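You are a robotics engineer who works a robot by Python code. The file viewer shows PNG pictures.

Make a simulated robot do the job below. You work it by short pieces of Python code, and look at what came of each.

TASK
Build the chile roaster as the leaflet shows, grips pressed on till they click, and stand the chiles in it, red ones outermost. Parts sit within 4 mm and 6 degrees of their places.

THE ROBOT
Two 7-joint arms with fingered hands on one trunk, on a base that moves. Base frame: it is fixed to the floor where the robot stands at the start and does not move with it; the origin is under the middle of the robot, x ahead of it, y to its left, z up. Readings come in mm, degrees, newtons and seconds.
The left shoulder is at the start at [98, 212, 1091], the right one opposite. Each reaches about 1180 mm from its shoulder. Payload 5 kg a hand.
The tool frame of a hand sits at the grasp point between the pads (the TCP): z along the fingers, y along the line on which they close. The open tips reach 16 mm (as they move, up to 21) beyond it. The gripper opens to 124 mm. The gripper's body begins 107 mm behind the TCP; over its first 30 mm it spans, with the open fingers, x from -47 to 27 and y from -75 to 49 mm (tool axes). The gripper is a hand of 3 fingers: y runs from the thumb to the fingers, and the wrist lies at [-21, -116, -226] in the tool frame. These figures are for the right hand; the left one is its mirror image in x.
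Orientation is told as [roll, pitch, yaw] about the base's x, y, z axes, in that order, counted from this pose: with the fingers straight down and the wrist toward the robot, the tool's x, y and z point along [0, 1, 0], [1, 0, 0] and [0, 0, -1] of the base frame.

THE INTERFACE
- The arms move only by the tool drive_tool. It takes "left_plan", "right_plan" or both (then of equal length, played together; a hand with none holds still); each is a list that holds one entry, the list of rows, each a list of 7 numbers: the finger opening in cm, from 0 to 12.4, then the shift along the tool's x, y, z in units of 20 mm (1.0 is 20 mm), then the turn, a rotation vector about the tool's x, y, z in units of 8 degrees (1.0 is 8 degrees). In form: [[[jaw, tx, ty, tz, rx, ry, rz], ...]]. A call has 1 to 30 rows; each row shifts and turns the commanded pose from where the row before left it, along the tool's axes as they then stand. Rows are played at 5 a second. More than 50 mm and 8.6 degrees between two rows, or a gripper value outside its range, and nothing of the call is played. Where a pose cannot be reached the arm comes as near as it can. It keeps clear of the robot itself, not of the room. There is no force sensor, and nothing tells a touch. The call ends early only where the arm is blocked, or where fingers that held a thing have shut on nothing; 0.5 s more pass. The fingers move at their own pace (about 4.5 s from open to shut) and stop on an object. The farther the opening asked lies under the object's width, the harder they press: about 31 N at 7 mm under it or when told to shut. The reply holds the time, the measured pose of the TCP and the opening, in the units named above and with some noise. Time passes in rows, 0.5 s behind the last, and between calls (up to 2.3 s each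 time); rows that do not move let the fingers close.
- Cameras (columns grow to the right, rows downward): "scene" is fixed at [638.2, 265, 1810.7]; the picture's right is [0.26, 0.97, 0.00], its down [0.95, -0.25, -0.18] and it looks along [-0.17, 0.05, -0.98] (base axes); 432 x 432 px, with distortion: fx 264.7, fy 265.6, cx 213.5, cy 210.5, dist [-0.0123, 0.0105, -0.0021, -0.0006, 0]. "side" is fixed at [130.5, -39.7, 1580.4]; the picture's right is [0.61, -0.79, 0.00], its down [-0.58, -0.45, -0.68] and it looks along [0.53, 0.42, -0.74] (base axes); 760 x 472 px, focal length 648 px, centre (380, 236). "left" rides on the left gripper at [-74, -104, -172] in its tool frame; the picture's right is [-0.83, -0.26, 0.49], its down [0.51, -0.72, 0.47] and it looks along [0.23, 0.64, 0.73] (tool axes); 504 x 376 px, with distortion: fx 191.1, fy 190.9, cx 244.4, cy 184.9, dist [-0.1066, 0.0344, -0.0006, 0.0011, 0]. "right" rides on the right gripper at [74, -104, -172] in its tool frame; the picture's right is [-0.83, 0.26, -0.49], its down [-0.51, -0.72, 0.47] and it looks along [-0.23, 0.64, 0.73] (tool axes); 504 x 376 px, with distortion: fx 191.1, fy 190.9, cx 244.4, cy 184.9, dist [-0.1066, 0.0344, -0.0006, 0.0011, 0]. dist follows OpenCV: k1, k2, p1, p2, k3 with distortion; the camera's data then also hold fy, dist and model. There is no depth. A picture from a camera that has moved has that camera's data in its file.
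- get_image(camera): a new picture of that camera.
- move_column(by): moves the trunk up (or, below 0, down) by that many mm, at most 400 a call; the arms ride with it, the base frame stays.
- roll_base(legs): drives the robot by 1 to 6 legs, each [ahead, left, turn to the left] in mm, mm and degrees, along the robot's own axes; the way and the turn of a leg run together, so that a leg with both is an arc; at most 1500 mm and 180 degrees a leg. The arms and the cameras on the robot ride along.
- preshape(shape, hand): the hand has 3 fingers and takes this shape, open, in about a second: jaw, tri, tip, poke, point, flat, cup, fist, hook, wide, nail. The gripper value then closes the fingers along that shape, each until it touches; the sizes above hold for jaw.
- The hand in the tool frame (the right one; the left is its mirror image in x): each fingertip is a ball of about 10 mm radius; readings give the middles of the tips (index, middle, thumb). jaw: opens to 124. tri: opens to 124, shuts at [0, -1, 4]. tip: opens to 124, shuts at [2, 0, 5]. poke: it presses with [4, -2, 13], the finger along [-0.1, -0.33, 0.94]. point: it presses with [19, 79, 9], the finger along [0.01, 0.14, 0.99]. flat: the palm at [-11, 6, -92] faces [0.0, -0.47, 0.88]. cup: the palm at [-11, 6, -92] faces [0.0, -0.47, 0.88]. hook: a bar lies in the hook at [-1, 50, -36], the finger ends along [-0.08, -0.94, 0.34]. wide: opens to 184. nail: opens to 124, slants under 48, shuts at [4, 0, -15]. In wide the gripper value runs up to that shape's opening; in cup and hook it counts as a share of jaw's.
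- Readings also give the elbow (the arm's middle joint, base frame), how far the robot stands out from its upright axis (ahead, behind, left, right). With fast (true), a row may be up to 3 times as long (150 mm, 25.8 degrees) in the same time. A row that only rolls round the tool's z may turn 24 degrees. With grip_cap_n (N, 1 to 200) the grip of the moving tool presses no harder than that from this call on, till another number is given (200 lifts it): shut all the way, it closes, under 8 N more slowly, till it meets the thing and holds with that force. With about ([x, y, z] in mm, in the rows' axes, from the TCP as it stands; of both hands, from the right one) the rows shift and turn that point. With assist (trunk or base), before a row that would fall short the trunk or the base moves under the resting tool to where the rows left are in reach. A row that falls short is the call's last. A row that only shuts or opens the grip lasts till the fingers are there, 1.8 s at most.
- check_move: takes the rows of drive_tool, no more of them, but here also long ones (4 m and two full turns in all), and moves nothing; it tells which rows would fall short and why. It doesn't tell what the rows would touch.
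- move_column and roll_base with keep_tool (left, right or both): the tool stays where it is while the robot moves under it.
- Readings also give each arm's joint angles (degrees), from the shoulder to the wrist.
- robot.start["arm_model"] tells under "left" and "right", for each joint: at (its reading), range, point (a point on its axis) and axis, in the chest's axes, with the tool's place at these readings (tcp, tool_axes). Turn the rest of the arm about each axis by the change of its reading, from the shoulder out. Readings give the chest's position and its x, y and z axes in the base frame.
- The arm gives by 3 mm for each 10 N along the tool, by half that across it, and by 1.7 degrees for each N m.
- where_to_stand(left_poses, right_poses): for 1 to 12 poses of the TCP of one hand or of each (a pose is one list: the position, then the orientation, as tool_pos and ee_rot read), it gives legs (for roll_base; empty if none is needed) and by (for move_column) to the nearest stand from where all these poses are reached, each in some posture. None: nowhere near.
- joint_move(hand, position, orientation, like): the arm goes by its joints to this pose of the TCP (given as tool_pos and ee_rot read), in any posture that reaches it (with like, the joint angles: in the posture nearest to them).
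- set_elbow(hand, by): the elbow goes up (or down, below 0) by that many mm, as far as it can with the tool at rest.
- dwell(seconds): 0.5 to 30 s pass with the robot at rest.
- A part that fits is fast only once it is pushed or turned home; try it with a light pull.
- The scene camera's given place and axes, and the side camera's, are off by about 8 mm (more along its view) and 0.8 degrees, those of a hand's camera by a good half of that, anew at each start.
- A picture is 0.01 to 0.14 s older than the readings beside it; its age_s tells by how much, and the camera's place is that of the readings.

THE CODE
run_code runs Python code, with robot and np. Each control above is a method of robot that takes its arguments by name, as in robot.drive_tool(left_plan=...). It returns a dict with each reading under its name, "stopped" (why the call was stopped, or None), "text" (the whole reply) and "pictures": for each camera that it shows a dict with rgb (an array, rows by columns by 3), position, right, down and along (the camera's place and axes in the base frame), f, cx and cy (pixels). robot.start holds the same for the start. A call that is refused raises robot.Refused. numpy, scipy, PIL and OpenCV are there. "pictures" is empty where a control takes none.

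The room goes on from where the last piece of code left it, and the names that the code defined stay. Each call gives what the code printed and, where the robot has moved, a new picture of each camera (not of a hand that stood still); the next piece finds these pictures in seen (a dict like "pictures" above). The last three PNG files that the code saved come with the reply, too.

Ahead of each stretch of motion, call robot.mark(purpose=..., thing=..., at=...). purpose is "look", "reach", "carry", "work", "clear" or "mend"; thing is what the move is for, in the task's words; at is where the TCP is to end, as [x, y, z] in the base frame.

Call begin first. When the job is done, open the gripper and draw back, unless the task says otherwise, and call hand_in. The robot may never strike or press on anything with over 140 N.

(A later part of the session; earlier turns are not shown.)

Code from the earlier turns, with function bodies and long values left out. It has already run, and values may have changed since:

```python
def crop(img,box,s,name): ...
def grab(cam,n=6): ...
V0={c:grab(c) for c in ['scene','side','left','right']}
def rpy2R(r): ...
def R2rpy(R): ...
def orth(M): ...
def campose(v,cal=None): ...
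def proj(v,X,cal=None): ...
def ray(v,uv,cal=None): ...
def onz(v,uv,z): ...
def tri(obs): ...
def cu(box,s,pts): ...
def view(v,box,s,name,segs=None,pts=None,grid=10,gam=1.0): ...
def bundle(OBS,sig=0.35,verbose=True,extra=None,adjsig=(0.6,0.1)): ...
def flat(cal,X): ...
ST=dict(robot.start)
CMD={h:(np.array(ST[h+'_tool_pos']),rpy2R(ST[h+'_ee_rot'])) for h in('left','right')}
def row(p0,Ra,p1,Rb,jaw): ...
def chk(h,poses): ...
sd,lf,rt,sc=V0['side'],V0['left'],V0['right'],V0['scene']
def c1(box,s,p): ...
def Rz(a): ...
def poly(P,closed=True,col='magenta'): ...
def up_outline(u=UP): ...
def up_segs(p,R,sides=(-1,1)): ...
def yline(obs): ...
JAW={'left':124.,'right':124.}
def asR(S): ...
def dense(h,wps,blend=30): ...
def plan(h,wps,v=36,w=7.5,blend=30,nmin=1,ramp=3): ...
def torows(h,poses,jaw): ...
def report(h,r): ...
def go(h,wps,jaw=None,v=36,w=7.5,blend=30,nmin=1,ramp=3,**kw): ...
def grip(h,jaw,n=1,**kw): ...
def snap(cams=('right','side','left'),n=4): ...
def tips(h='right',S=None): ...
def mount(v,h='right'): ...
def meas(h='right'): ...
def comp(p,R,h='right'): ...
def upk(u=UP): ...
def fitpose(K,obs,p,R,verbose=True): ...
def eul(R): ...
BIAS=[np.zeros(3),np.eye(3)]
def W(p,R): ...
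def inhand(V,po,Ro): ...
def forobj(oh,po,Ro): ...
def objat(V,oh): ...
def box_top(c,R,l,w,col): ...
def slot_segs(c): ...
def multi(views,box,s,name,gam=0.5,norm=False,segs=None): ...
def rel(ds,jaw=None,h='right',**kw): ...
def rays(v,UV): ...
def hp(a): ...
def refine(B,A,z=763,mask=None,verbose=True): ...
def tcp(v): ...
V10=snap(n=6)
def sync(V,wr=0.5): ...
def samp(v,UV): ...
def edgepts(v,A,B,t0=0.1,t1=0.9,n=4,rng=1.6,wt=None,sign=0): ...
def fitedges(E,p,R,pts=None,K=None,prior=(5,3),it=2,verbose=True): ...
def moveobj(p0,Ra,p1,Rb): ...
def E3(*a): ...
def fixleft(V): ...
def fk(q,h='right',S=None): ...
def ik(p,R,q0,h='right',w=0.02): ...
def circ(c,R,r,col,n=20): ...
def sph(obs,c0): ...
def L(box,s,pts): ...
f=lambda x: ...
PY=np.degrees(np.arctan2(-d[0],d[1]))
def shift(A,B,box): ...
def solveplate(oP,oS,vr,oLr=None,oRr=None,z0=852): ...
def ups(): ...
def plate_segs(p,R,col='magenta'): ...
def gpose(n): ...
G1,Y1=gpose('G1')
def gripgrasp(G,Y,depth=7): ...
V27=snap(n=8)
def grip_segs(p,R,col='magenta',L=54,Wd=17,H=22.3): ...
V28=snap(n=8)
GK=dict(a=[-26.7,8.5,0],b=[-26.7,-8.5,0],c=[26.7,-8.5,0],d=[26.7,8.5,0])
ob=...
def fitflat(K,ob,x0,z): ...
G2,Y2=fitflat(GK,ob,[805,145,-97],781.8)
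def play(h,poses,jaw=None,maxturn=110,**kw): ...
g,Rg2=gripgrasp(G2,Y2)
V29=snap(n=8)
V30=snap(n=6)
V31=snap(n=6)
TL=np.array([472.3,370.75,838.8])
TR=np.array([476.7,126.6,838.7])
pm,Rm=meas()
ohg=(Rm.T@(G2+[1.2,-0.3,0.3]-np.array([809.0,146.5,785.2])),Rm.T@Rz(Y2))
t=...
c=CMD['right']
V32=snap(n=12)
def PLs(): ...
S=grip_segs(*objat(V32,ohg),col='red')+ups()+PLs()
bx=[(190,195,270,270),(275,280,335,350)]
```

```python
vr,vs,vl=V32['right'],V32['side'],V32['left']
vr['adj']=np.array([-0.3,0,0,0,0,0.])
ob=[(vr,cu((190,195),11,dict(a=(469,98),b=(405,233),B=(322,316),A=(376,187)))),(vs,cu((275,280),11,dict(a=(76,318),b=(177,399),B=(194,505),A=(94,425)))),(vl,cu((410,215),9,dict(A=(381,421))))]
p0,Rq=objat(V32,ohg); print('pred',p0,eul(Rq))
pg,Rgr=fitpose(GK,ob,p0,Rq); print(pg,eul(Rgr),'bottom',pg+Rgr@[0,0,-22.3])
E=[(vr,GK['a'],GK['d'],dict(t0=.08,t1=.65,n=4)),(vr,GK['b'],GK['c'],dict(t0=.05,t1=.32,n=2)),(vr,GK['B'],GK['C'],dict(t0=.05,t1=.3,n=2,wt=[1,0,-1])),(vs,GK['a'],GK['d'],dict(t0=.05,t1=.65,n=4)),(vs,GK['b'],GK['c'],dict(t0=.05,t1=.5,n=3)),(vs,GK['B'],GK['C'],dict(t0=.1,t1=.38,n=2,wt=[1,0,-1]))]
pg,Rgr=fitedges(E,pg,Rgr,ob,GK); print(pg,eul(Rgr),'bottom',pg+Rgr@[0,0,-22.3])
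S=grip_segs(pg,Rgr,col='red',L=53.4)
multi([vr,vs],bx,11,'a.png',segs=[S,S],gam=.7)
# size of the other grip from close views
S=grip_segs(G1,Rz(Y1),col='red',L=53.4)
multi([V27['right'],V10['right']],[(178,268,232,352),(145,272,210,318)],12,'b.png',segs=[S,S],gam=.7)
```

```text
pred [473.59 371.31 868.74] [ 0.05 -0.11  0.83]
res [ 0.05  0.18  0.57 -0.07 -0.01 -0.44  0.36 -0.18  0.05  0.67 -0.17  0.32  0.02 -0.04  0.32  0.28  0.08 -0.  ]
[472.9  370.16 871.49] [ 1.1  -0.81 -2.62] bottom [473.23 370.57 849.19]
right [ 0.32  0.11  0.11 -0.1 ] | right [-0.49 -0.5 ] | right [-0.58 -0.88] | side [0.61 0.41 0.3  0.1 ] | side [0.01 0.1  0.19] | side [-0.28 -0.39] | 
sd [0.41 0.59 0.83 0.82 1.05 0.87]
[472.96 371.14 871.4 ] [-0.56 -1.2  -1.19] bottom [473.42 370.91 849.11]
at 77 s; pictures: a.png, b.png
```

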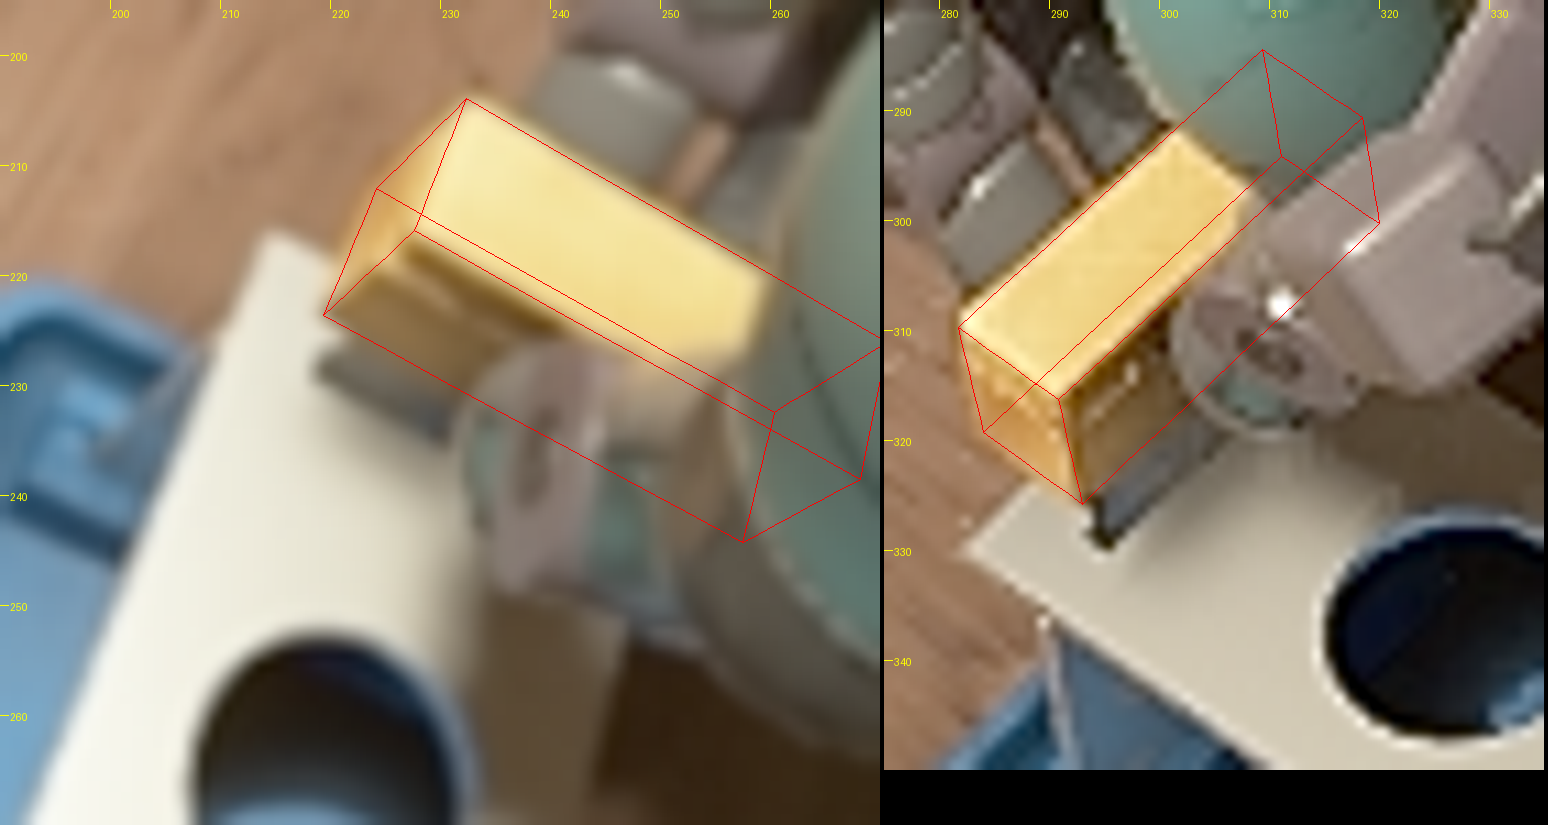

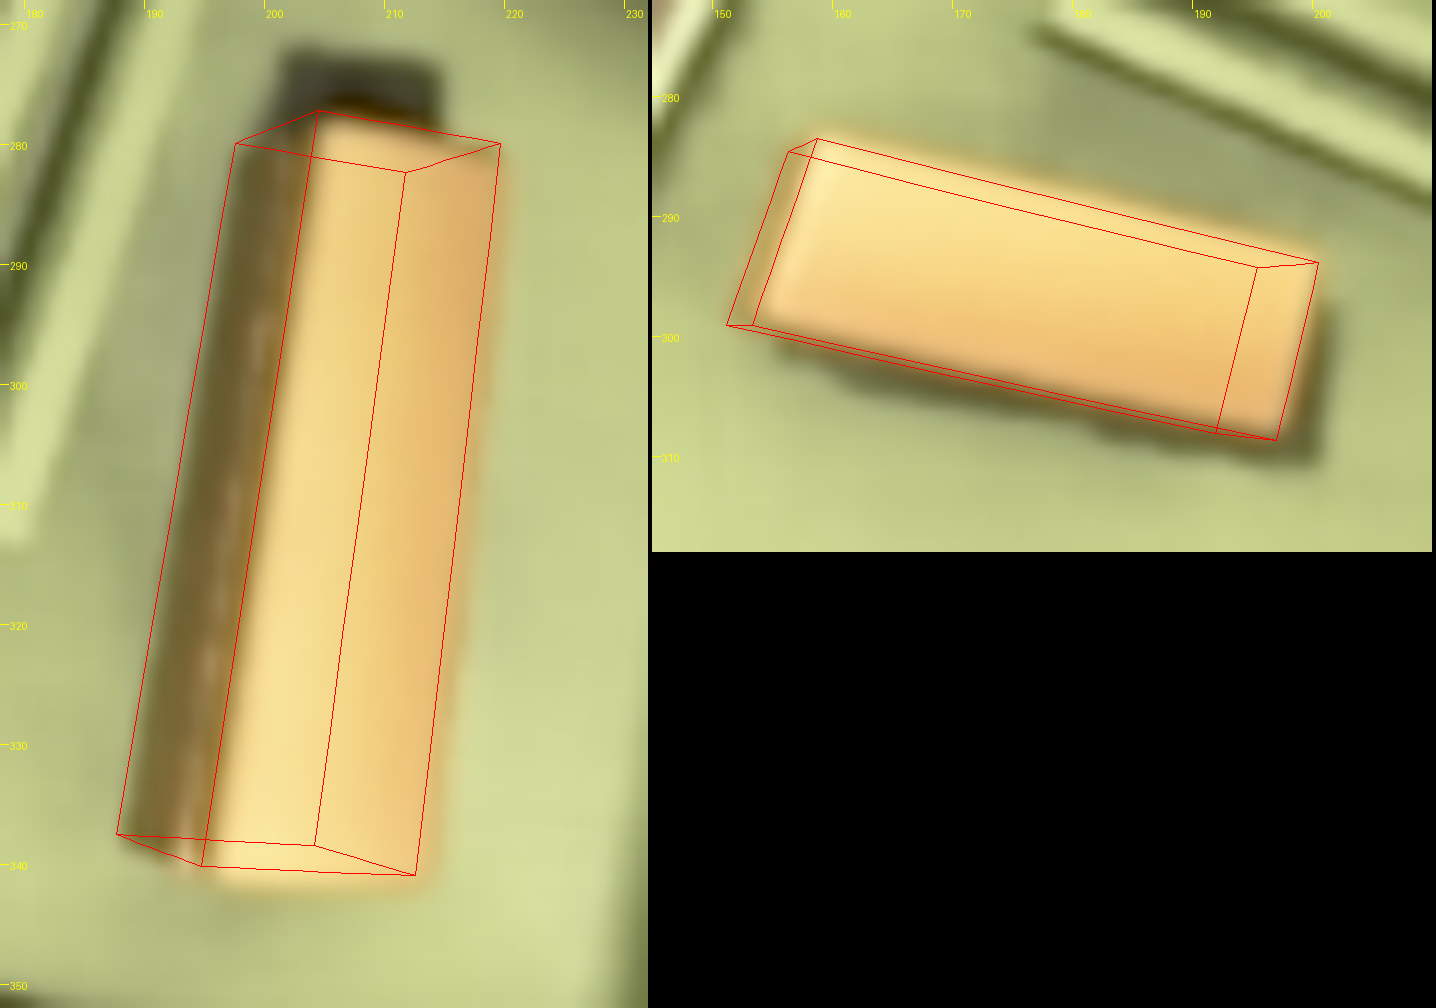

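```python
TL=np.array([472.3,370.9,838.8])
t=moveobj(np.array([473.7,371.2,848.5]),E3(-0.2,-0.6,-0.9),TL+[0,0,1.5],Rz(1.1))
go('right',[t],v=4,w=1.2,ramp=2)
V33=snap(n=12); fixleft(V33)
S=grip_segs(TL+[0,0,23.8],Rz(1.1),col='red',L=53.4)+PLs()
multi([V33['right'],V33['side']],bx,11,'a.png',segs=[S,S],gam=.7)
multi([V33['right'],V33['side']],bx,11,'b.png',gam=.7)
multi([V33['left'],V33['left']],(430,240,480,280),15,'c.png',segs=[S,None],gam=.7)
print(shift(V32['side'],V33['side'],(280,300,296,322)),shift(V32['right'],V33['right'],(222,200,240,222)))
```

```text
t 78.7 stopped None pos [469.1 368.3 864.2] rot [0.6, -2.7, 92.3] open 17.2 | err [ 1.1  -0.01  2.16] [ 0.02 -0.16 -0.35]
[0.7  5.24] [-0.    0.01]
at 79 s; pictures: scene, right, side, a.png, b.png, c.png
```

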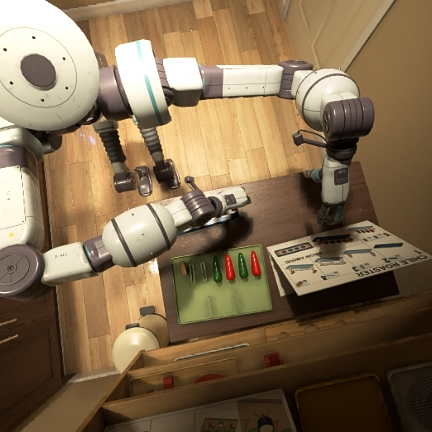

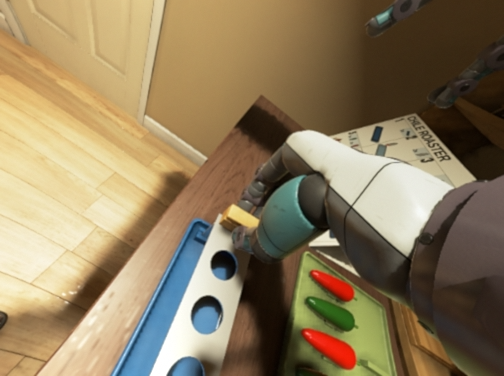

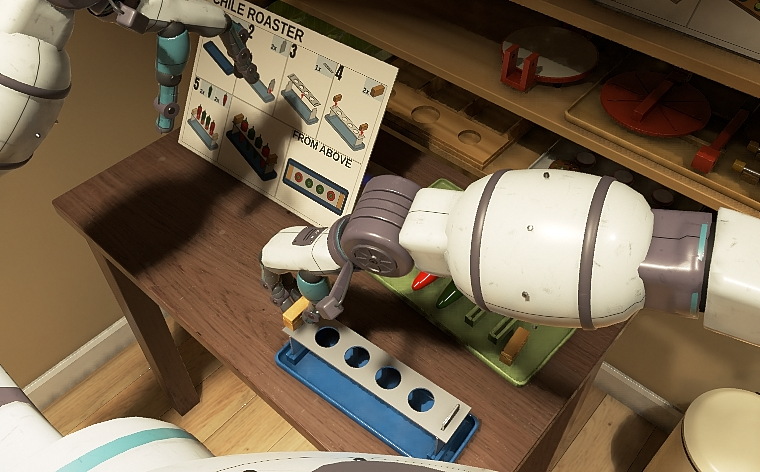

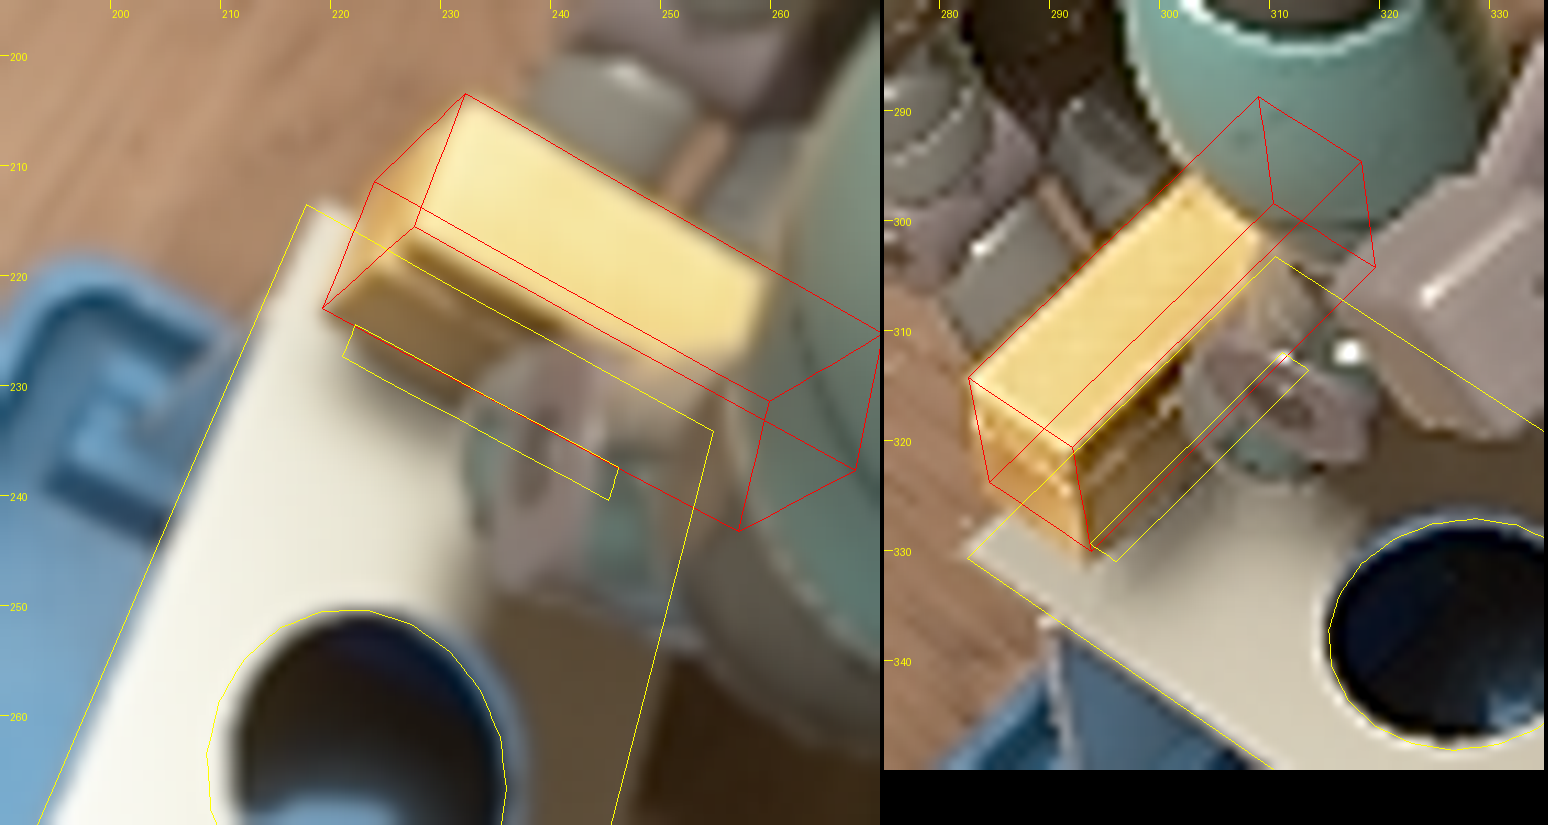

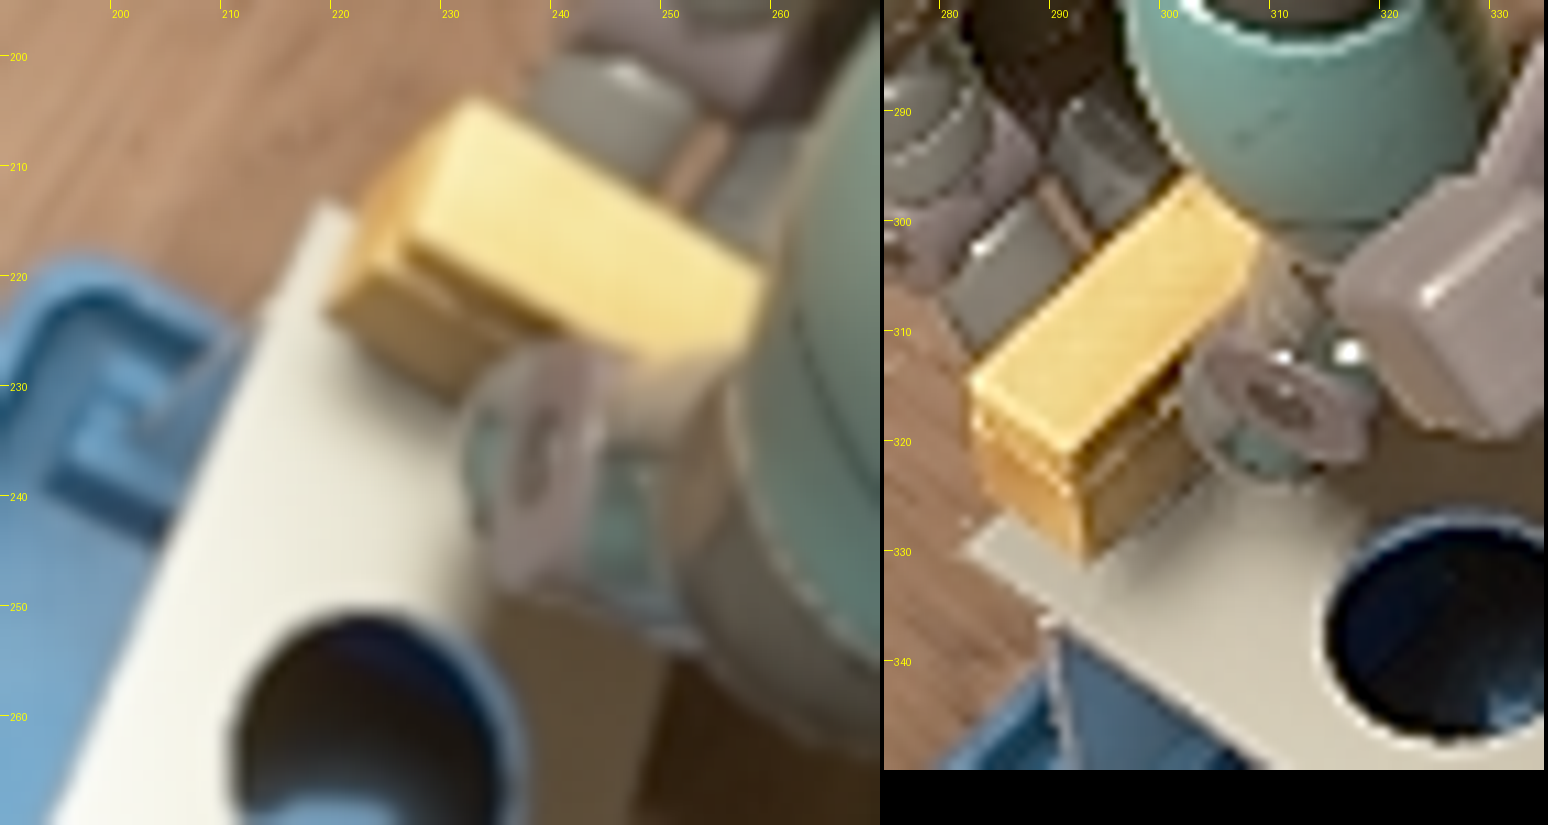

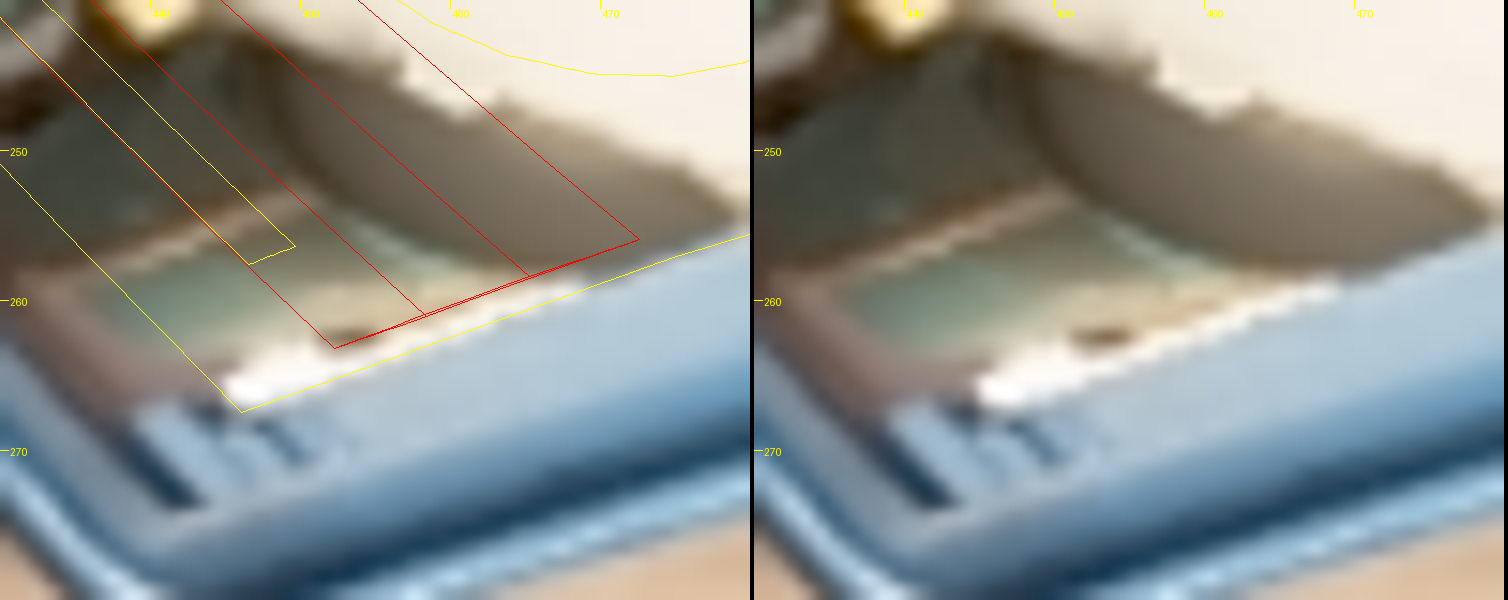

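```python
rel([[0.8,0.35,0],[0.8,0.35,-1.2],[0.8,0.35,-3],[0.8,0.35,-5],[0.8,0.35,-7]])
V34=snap(n=8); fixleft(V34); print(ST['right_fingertips'],tcp(V34['right'])[0]-CMD['right'][0])
S=grip_segs(TL+[0,0,15.6],Rz(1.1),col='red',L=53.4)+PLs()
multi([V34['right'],V34['side']],bx,11,'a.png',segs=[S,S],gam=.7)
print(shift(V33['side'],V34['side'],(280,305,296,327)),shift(V33['right'],V34['right'],(222,200,240,222)))
print('plate',shift(V33['side'],V34['side'],(340,340,405,395)))
X=np.array([447,370,855.]); J=(proj(sd,X+np.eye(3))-proj(sd,X)).T; print(J,J@[0.8,0.35,-7])
```

```text
t 80.2 stopped None pos [469.  370.2 856.7] rot [0.6, -2.7, 92.3] open 16.0 | err [0.2  1.54 1.66] [ 0.02 -0.16 -0.35]
[[8.6, 16.4, 4.1], [-16.0, 16.7, 4.3], [-0.8, -15.5, 2.5]] [0.63 0.94 2.18]
[0.88 2.53] [0.22 0.28]
plate [-0.07 -0.04]
[[ 0.52 -0.54 -0.08]
 [-0.49 -0.38 -0.43]] [0.8  2.47]
at 80 s; pictures: scene, right, side, a.png
```

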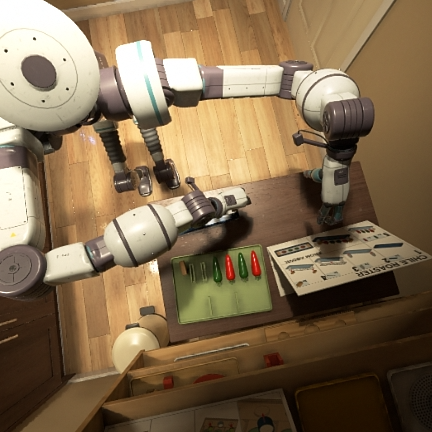

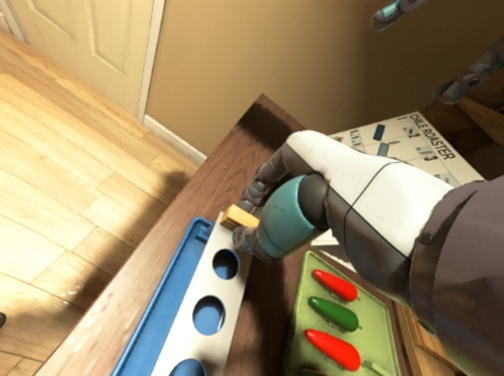

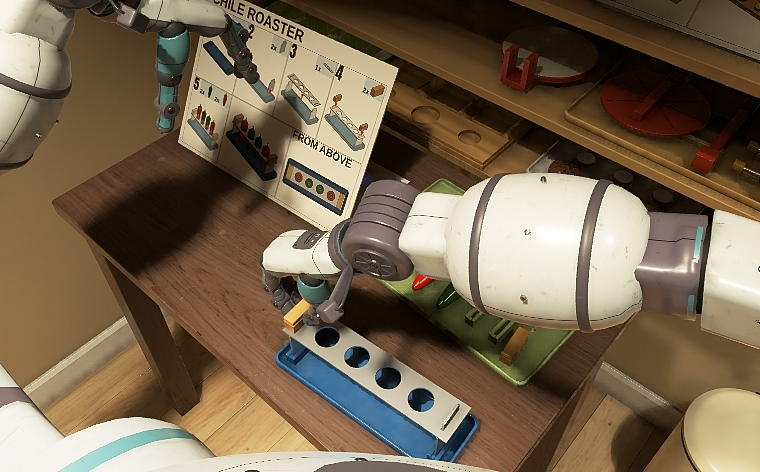

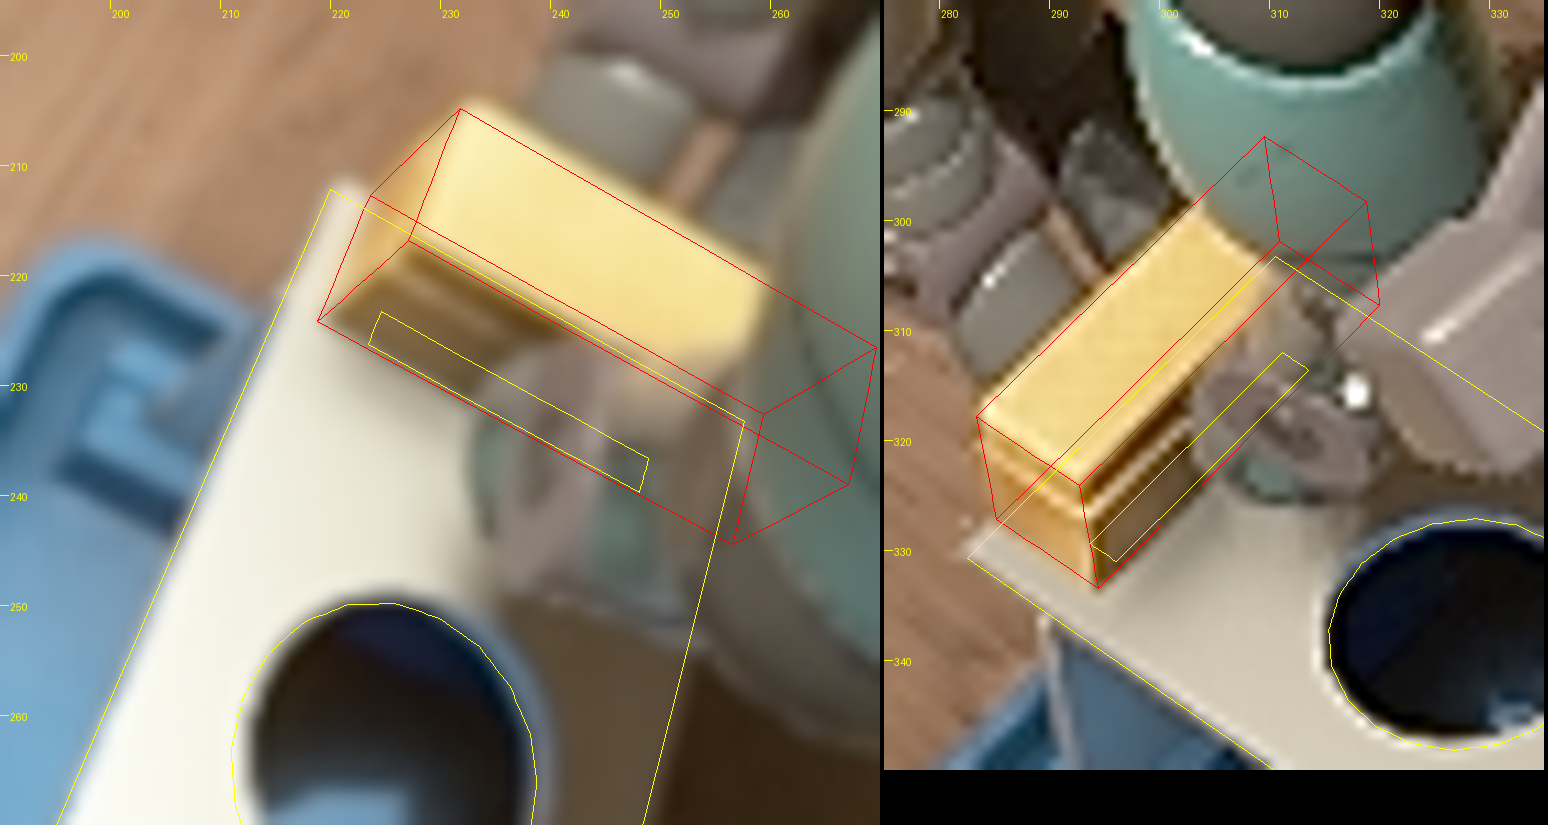

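```python
robot.mark(purpose='work',thing='first wooden grip, pressed on till it clicks',at=(CMD['right'][0]+[0,0,-9]).tolist())
rel([[0,0,-2.5],[0,0,-5.5],[0,0,-8.5],[0,0,-11],[0,0,-13],[0,0,-15]],jaw=8,grip_cap_n=200)
V35=snap(n=8); fixleft(V35); print(ST['right_fingertips'],tcp(V35['right'])[0]-CMD['right'][0])
S=grip_segs(np.r_[TL[:2],844.3],Rz(1.1),col='red',L=53.4)+PLs()
multi([V35['right'],V35['side']],bx,11,'a.png',segs=[S,S],gam=.7)
multi([V35['right'],V35['side']],bx,11,'b.png',gam=.7)
print(shift(V34['side'],V35['side'],(281,308,297,328)),shift(V34['right'],V35['right'],(226,200,244,220)))
print('plate',shift(V33['side'],V35['side'],(340,340,405,395)))
```

```text
t 81.8 stopped None pos [470.  370.7 848.8] rot [0.5, -2.9, 92.3] open 15.1 | err [1.2  2.04 8.76] [ 0.22 -0.25 -0.35]
[[9.2, 17.2, 4.2], [-15.2, 16.9, 4.1], [-0.8, -15.5, 2.5]] [0.88 1.04 7.55]
[0.38 3.58] [ 0.15 -0.2 ]
plate [-0.16 -0.05]
at 82 s; pictures: scene, right, side, a.png, b.png
```

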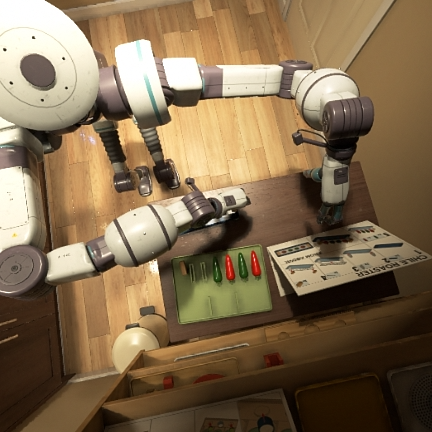

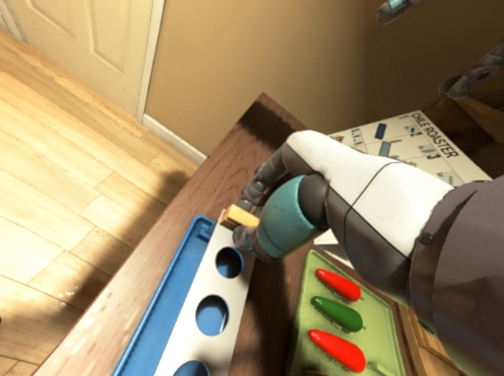

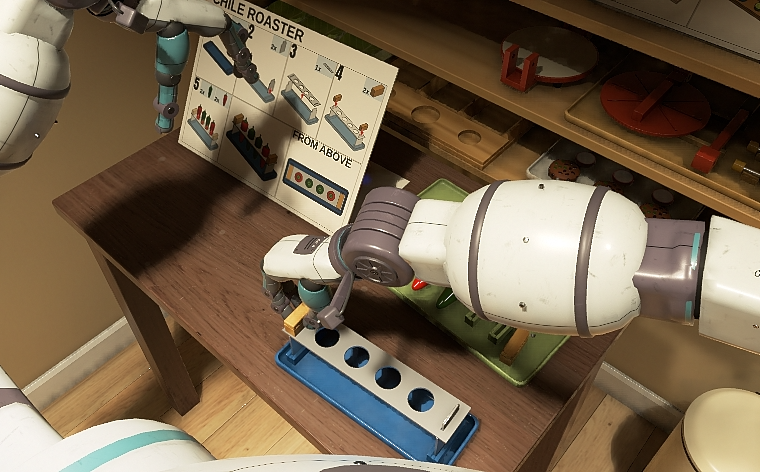

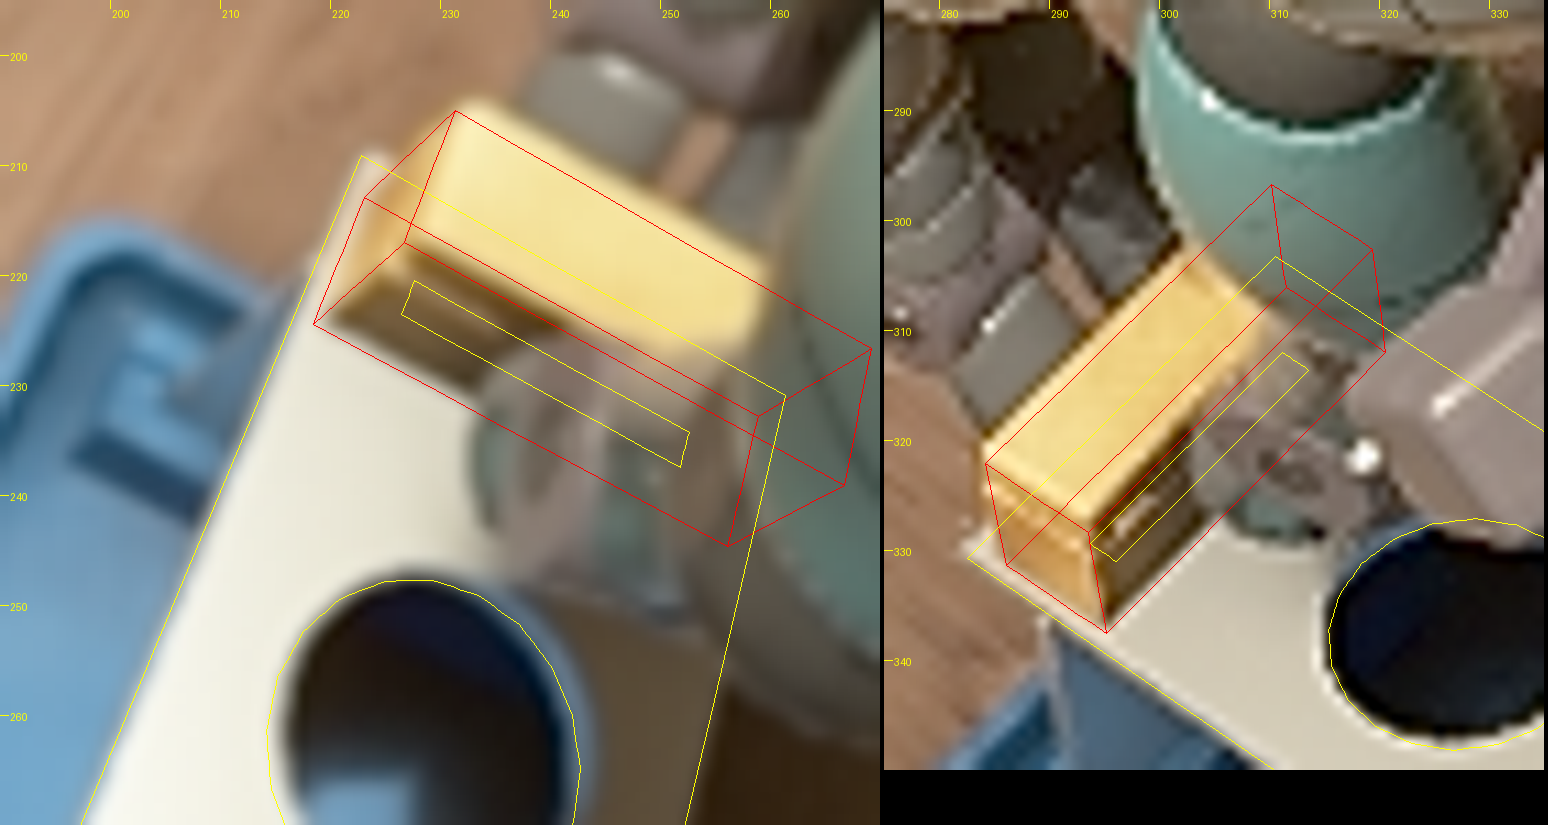

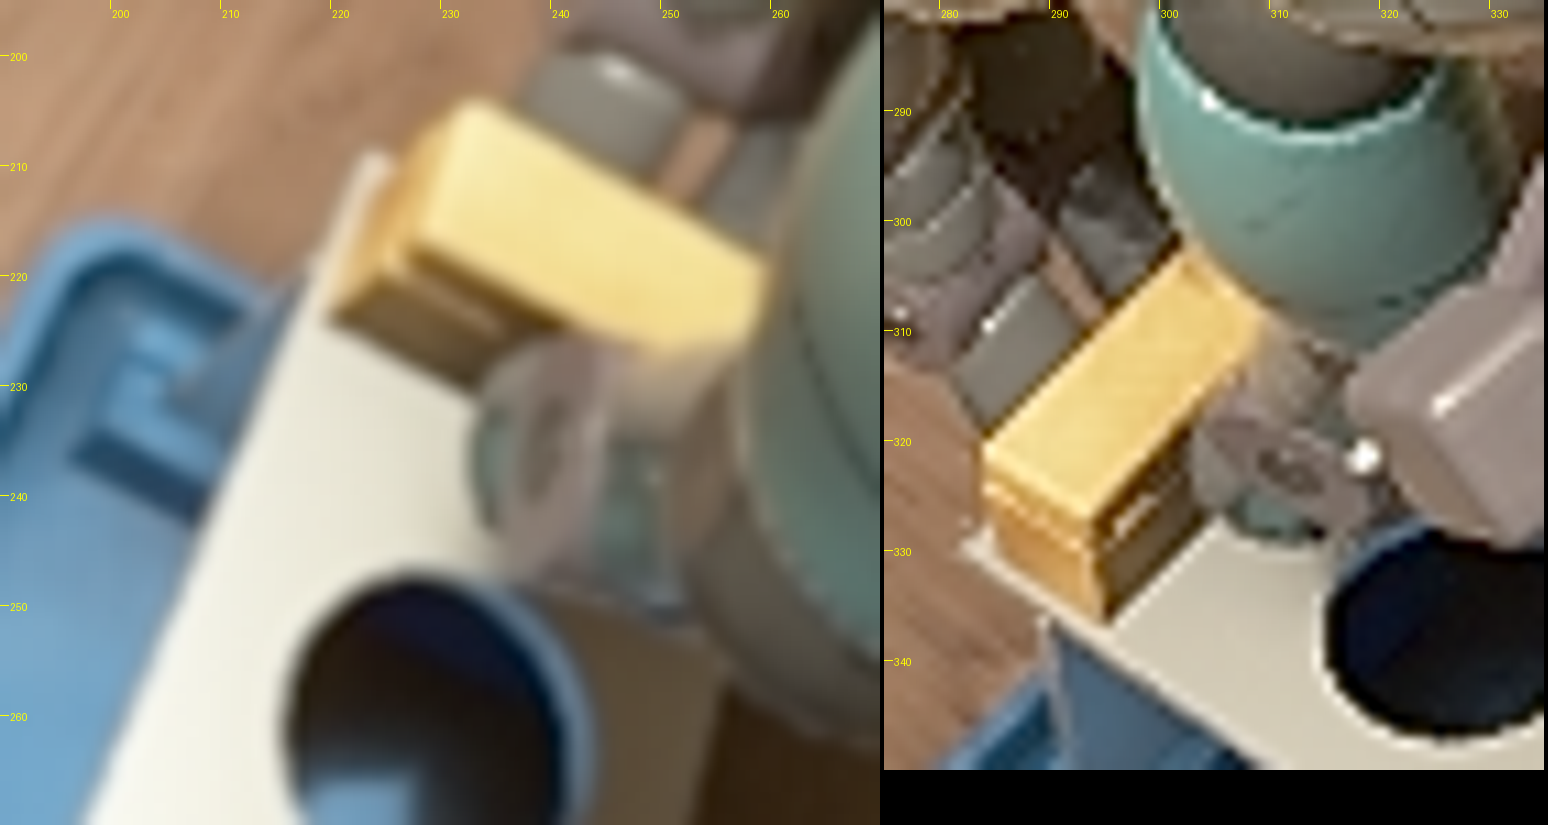

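```python
rel([[0,0,-1.5],[0,0,-3.2]])
V36=snap(n=8); fixleft(V36); print(ST['right_fingertips'],tcp(V36['right'])[0]-CMD['right'][0])
multi([V36['right'],V36['side']],bx,11,'b.png',gam=.7)
print('grip side',shift(V35['side'],V36['side'],(283,312,299,333)),'in hand',shift(V35['right'],V36['right'],(226,200,244,220)),'hole in hand cam',shift(V35['right'],V36['right'],(210,255,246,285)))
print('plate',shift(V33['side'],V36['side'],(340,340,405,395)))
```

```text
t 82.4 stopped None pos [469.9 369.7 847. ] rot [0.4, -3.1, 92.3] open 15.5 | err [ 1.1   1.04 10.16] [ 0.42 -0.34 -0.36]
[[9.2, 17.2, 4.2], [-15.2, 16.9, 4.1], [-0.1, -15.4, 1.8]] [ 0.83  1.76 10.42]
grip side [-0.31 -0.25] in hand [ 0.08 -0.17] hole in hand cam [0.07 0.12]
plate [-0.33 -0.13]
at 82 s; pictures: scene, side, b.png
```

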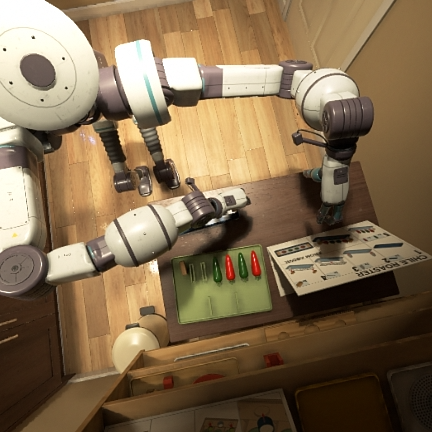

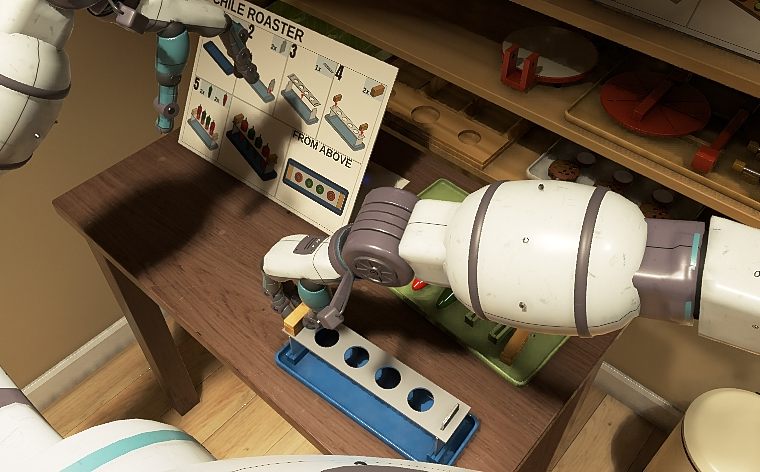

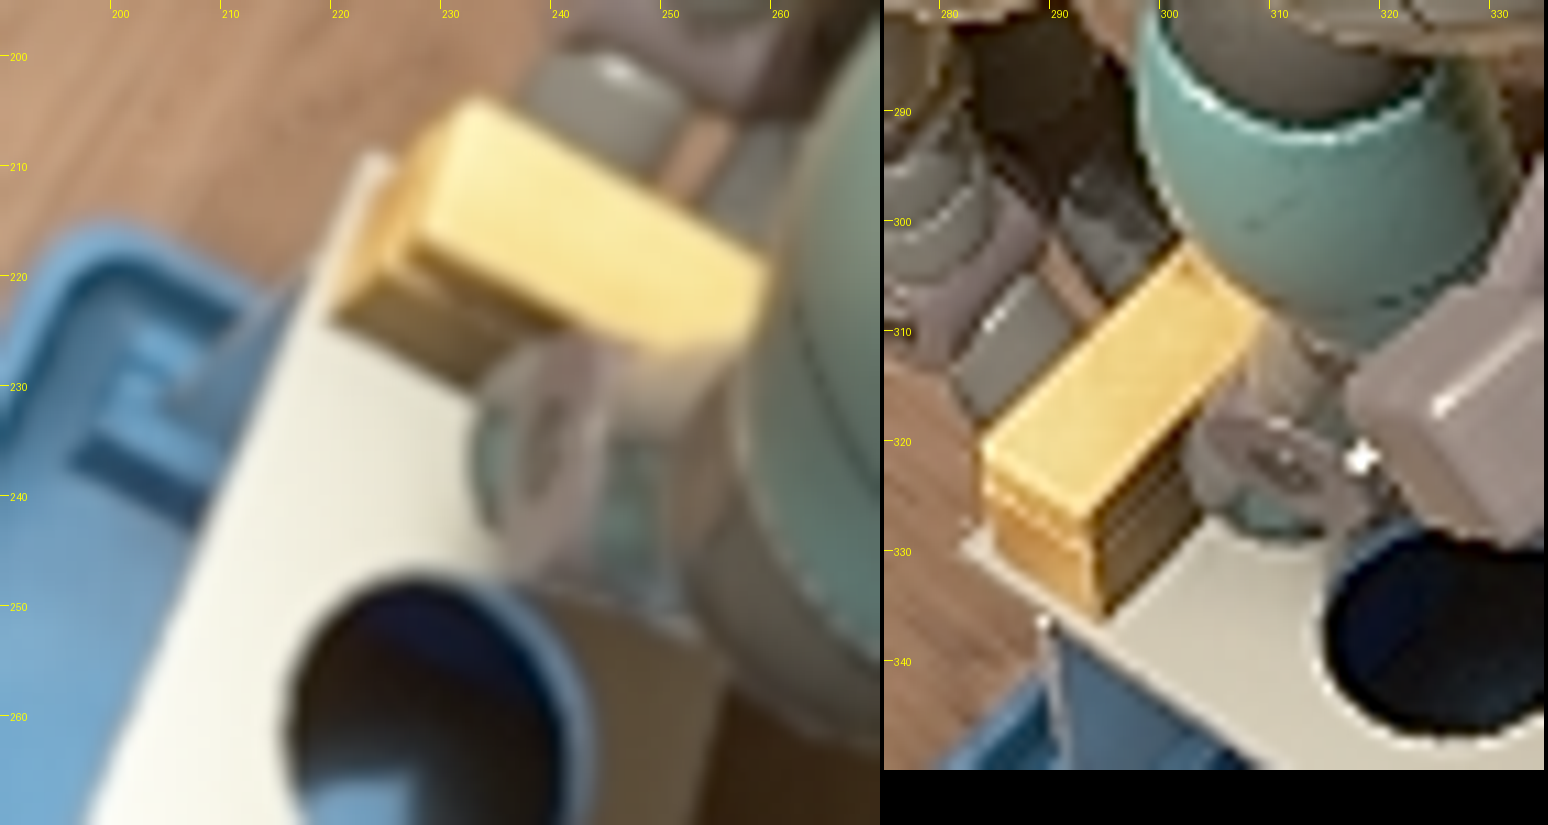

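```python
robot.mark(purpose='work',thing='first wooden grip, light pull to try it',at=(CMD['right'][0]+[0,0,14]).tolist())
rel([[0,0,4],[0,0,8.5],[0,0,11],[0,0,13.5]])
V37=snap(n=8); fixleft(V37); print(ST['right_fingertips'],tcp(V37['right'])[0]-CMD['right'][0])
multi([V37['right'],V37['side']],bx,11,'b.png',gam=.7)
print('grip side',shift(V35['side'],V37['side'],(283,312,299,333)),'in hand',shift(V35['right'],V37['right'],(226,200,244,220)),'hole in hand cam',shift(V35['right'],V37['right'],(210,255,246,285)))
print('plate H1',shift(V35['side'],V37['side'],(312,334,342,352)),'H4',shift(V35['side'],V37['side'],(405,385,440,415)))
```

```text
t 83.5 stopped None pos [469.2 369.2 851.7] rot [0.6, -2.6, 92.3] open 14.8 | err [0.4  0.54 1.36] [-0.08 -0.16 -0.35]
[[9.2, 17.2, 4.2], [-14.7, 16.4, 5.5], [0.6, -15.5, 2.3]] [-1.01  1.24  1.34]
grip side [-0.1  -0.06] in hand [-0.53  0.33] hole in hand cam [-0.55  0.22]
plate H1 [0.06 0.08] H4 [0.36 0.2 ]
at 84 s; pictures: scene, right, side, b.png
```

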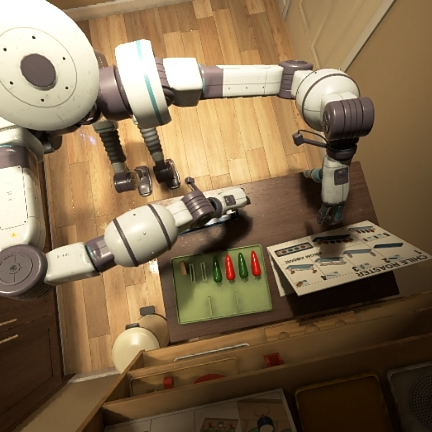

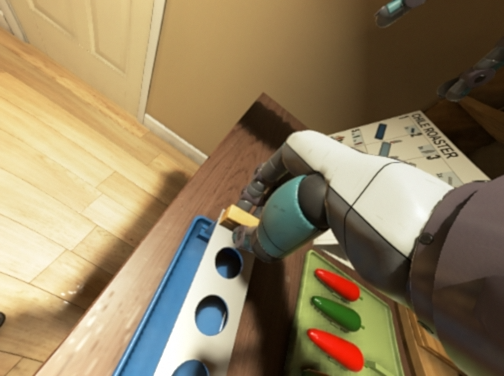

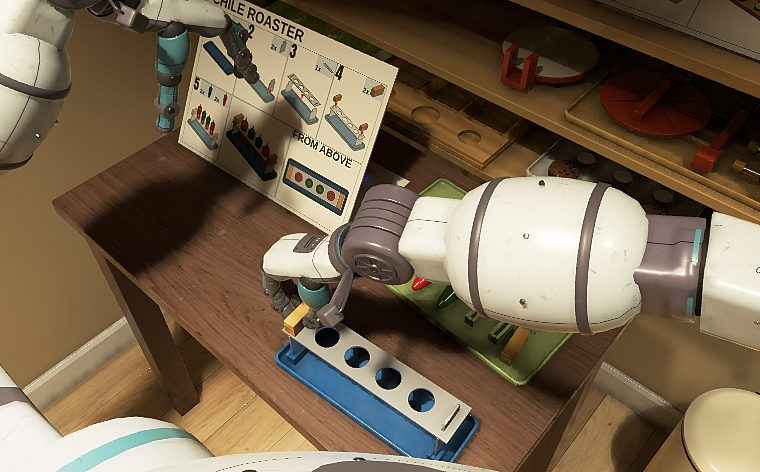

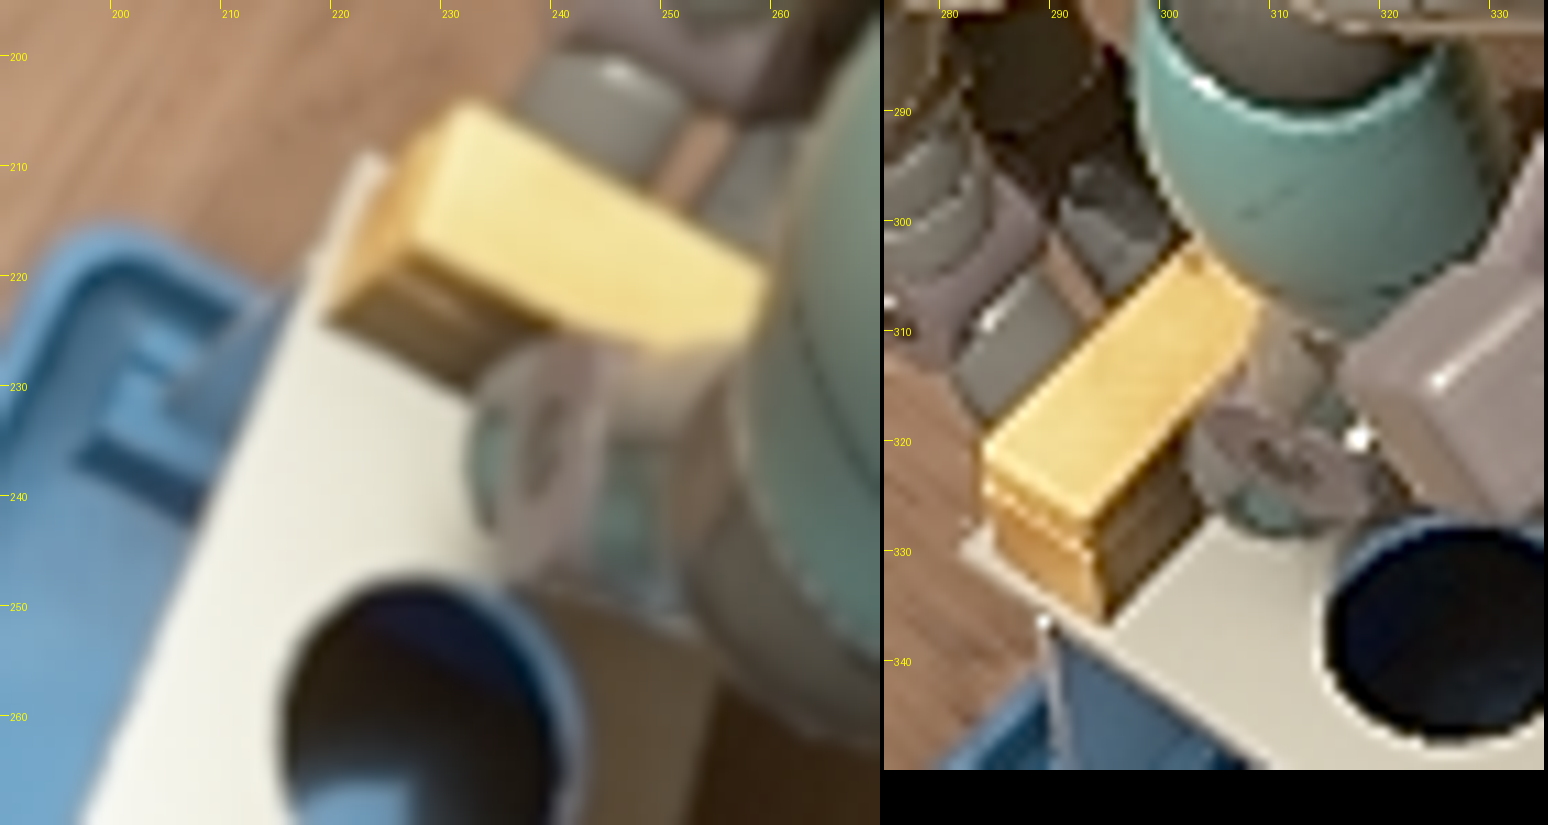

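```python
rel([[0,0,1.8],[0,0,3.5]])
V38=snap(n=8); fixleft(V38); print(ST['right_fingertips'],tcp(V38['right'])[0]-CMD['right'][0])
multi([V38['right'],V38['side']],bx,11,'b.png',gam=.7)
print('grip side',shift(V37['side'],V38['side'],(283,312,299,333)),'in hand',shift(V37['right'],V38['right'],(226,200,244,220)),'hole in hand cam',shift(V37['right'],V38['right'],(210,255,246,285)))
print('plate H1',shift(V37['side'],V38['side'],(312,334,342,352)),'H4',shift(V37['side'],V38['side'],(405,385,440,415)),'pan',shift(V37['side'],V38['side'],(270,350,300,378)),shift(V0['side'],V38['side'],(270,355,290,375)))
```

```text
t 84.1 stopped None pos [470.2 369.7 854. ] rot [0.6, -2.6, 92.3] open 14.8 | err [1.4  1.04 0.16] [-0.08 -0.16 -0.35]
[[9.2, 17.2, 4.2], [-14.7, 16.4, 5.5], [0.6, -15.5, 2.3]] [0.32 0.01 0.87]
grip side [-0.29 -1.22] in hand [-0.02 -0.02] hole in hand cam [-0.24  0.17]
plate H1 [-0.14 -0.87] H4 [-0.03 -0.13] pan [-0.  0.] [0.04 0.04]
at 84 s; pictures: scene, right, side, b.png
```

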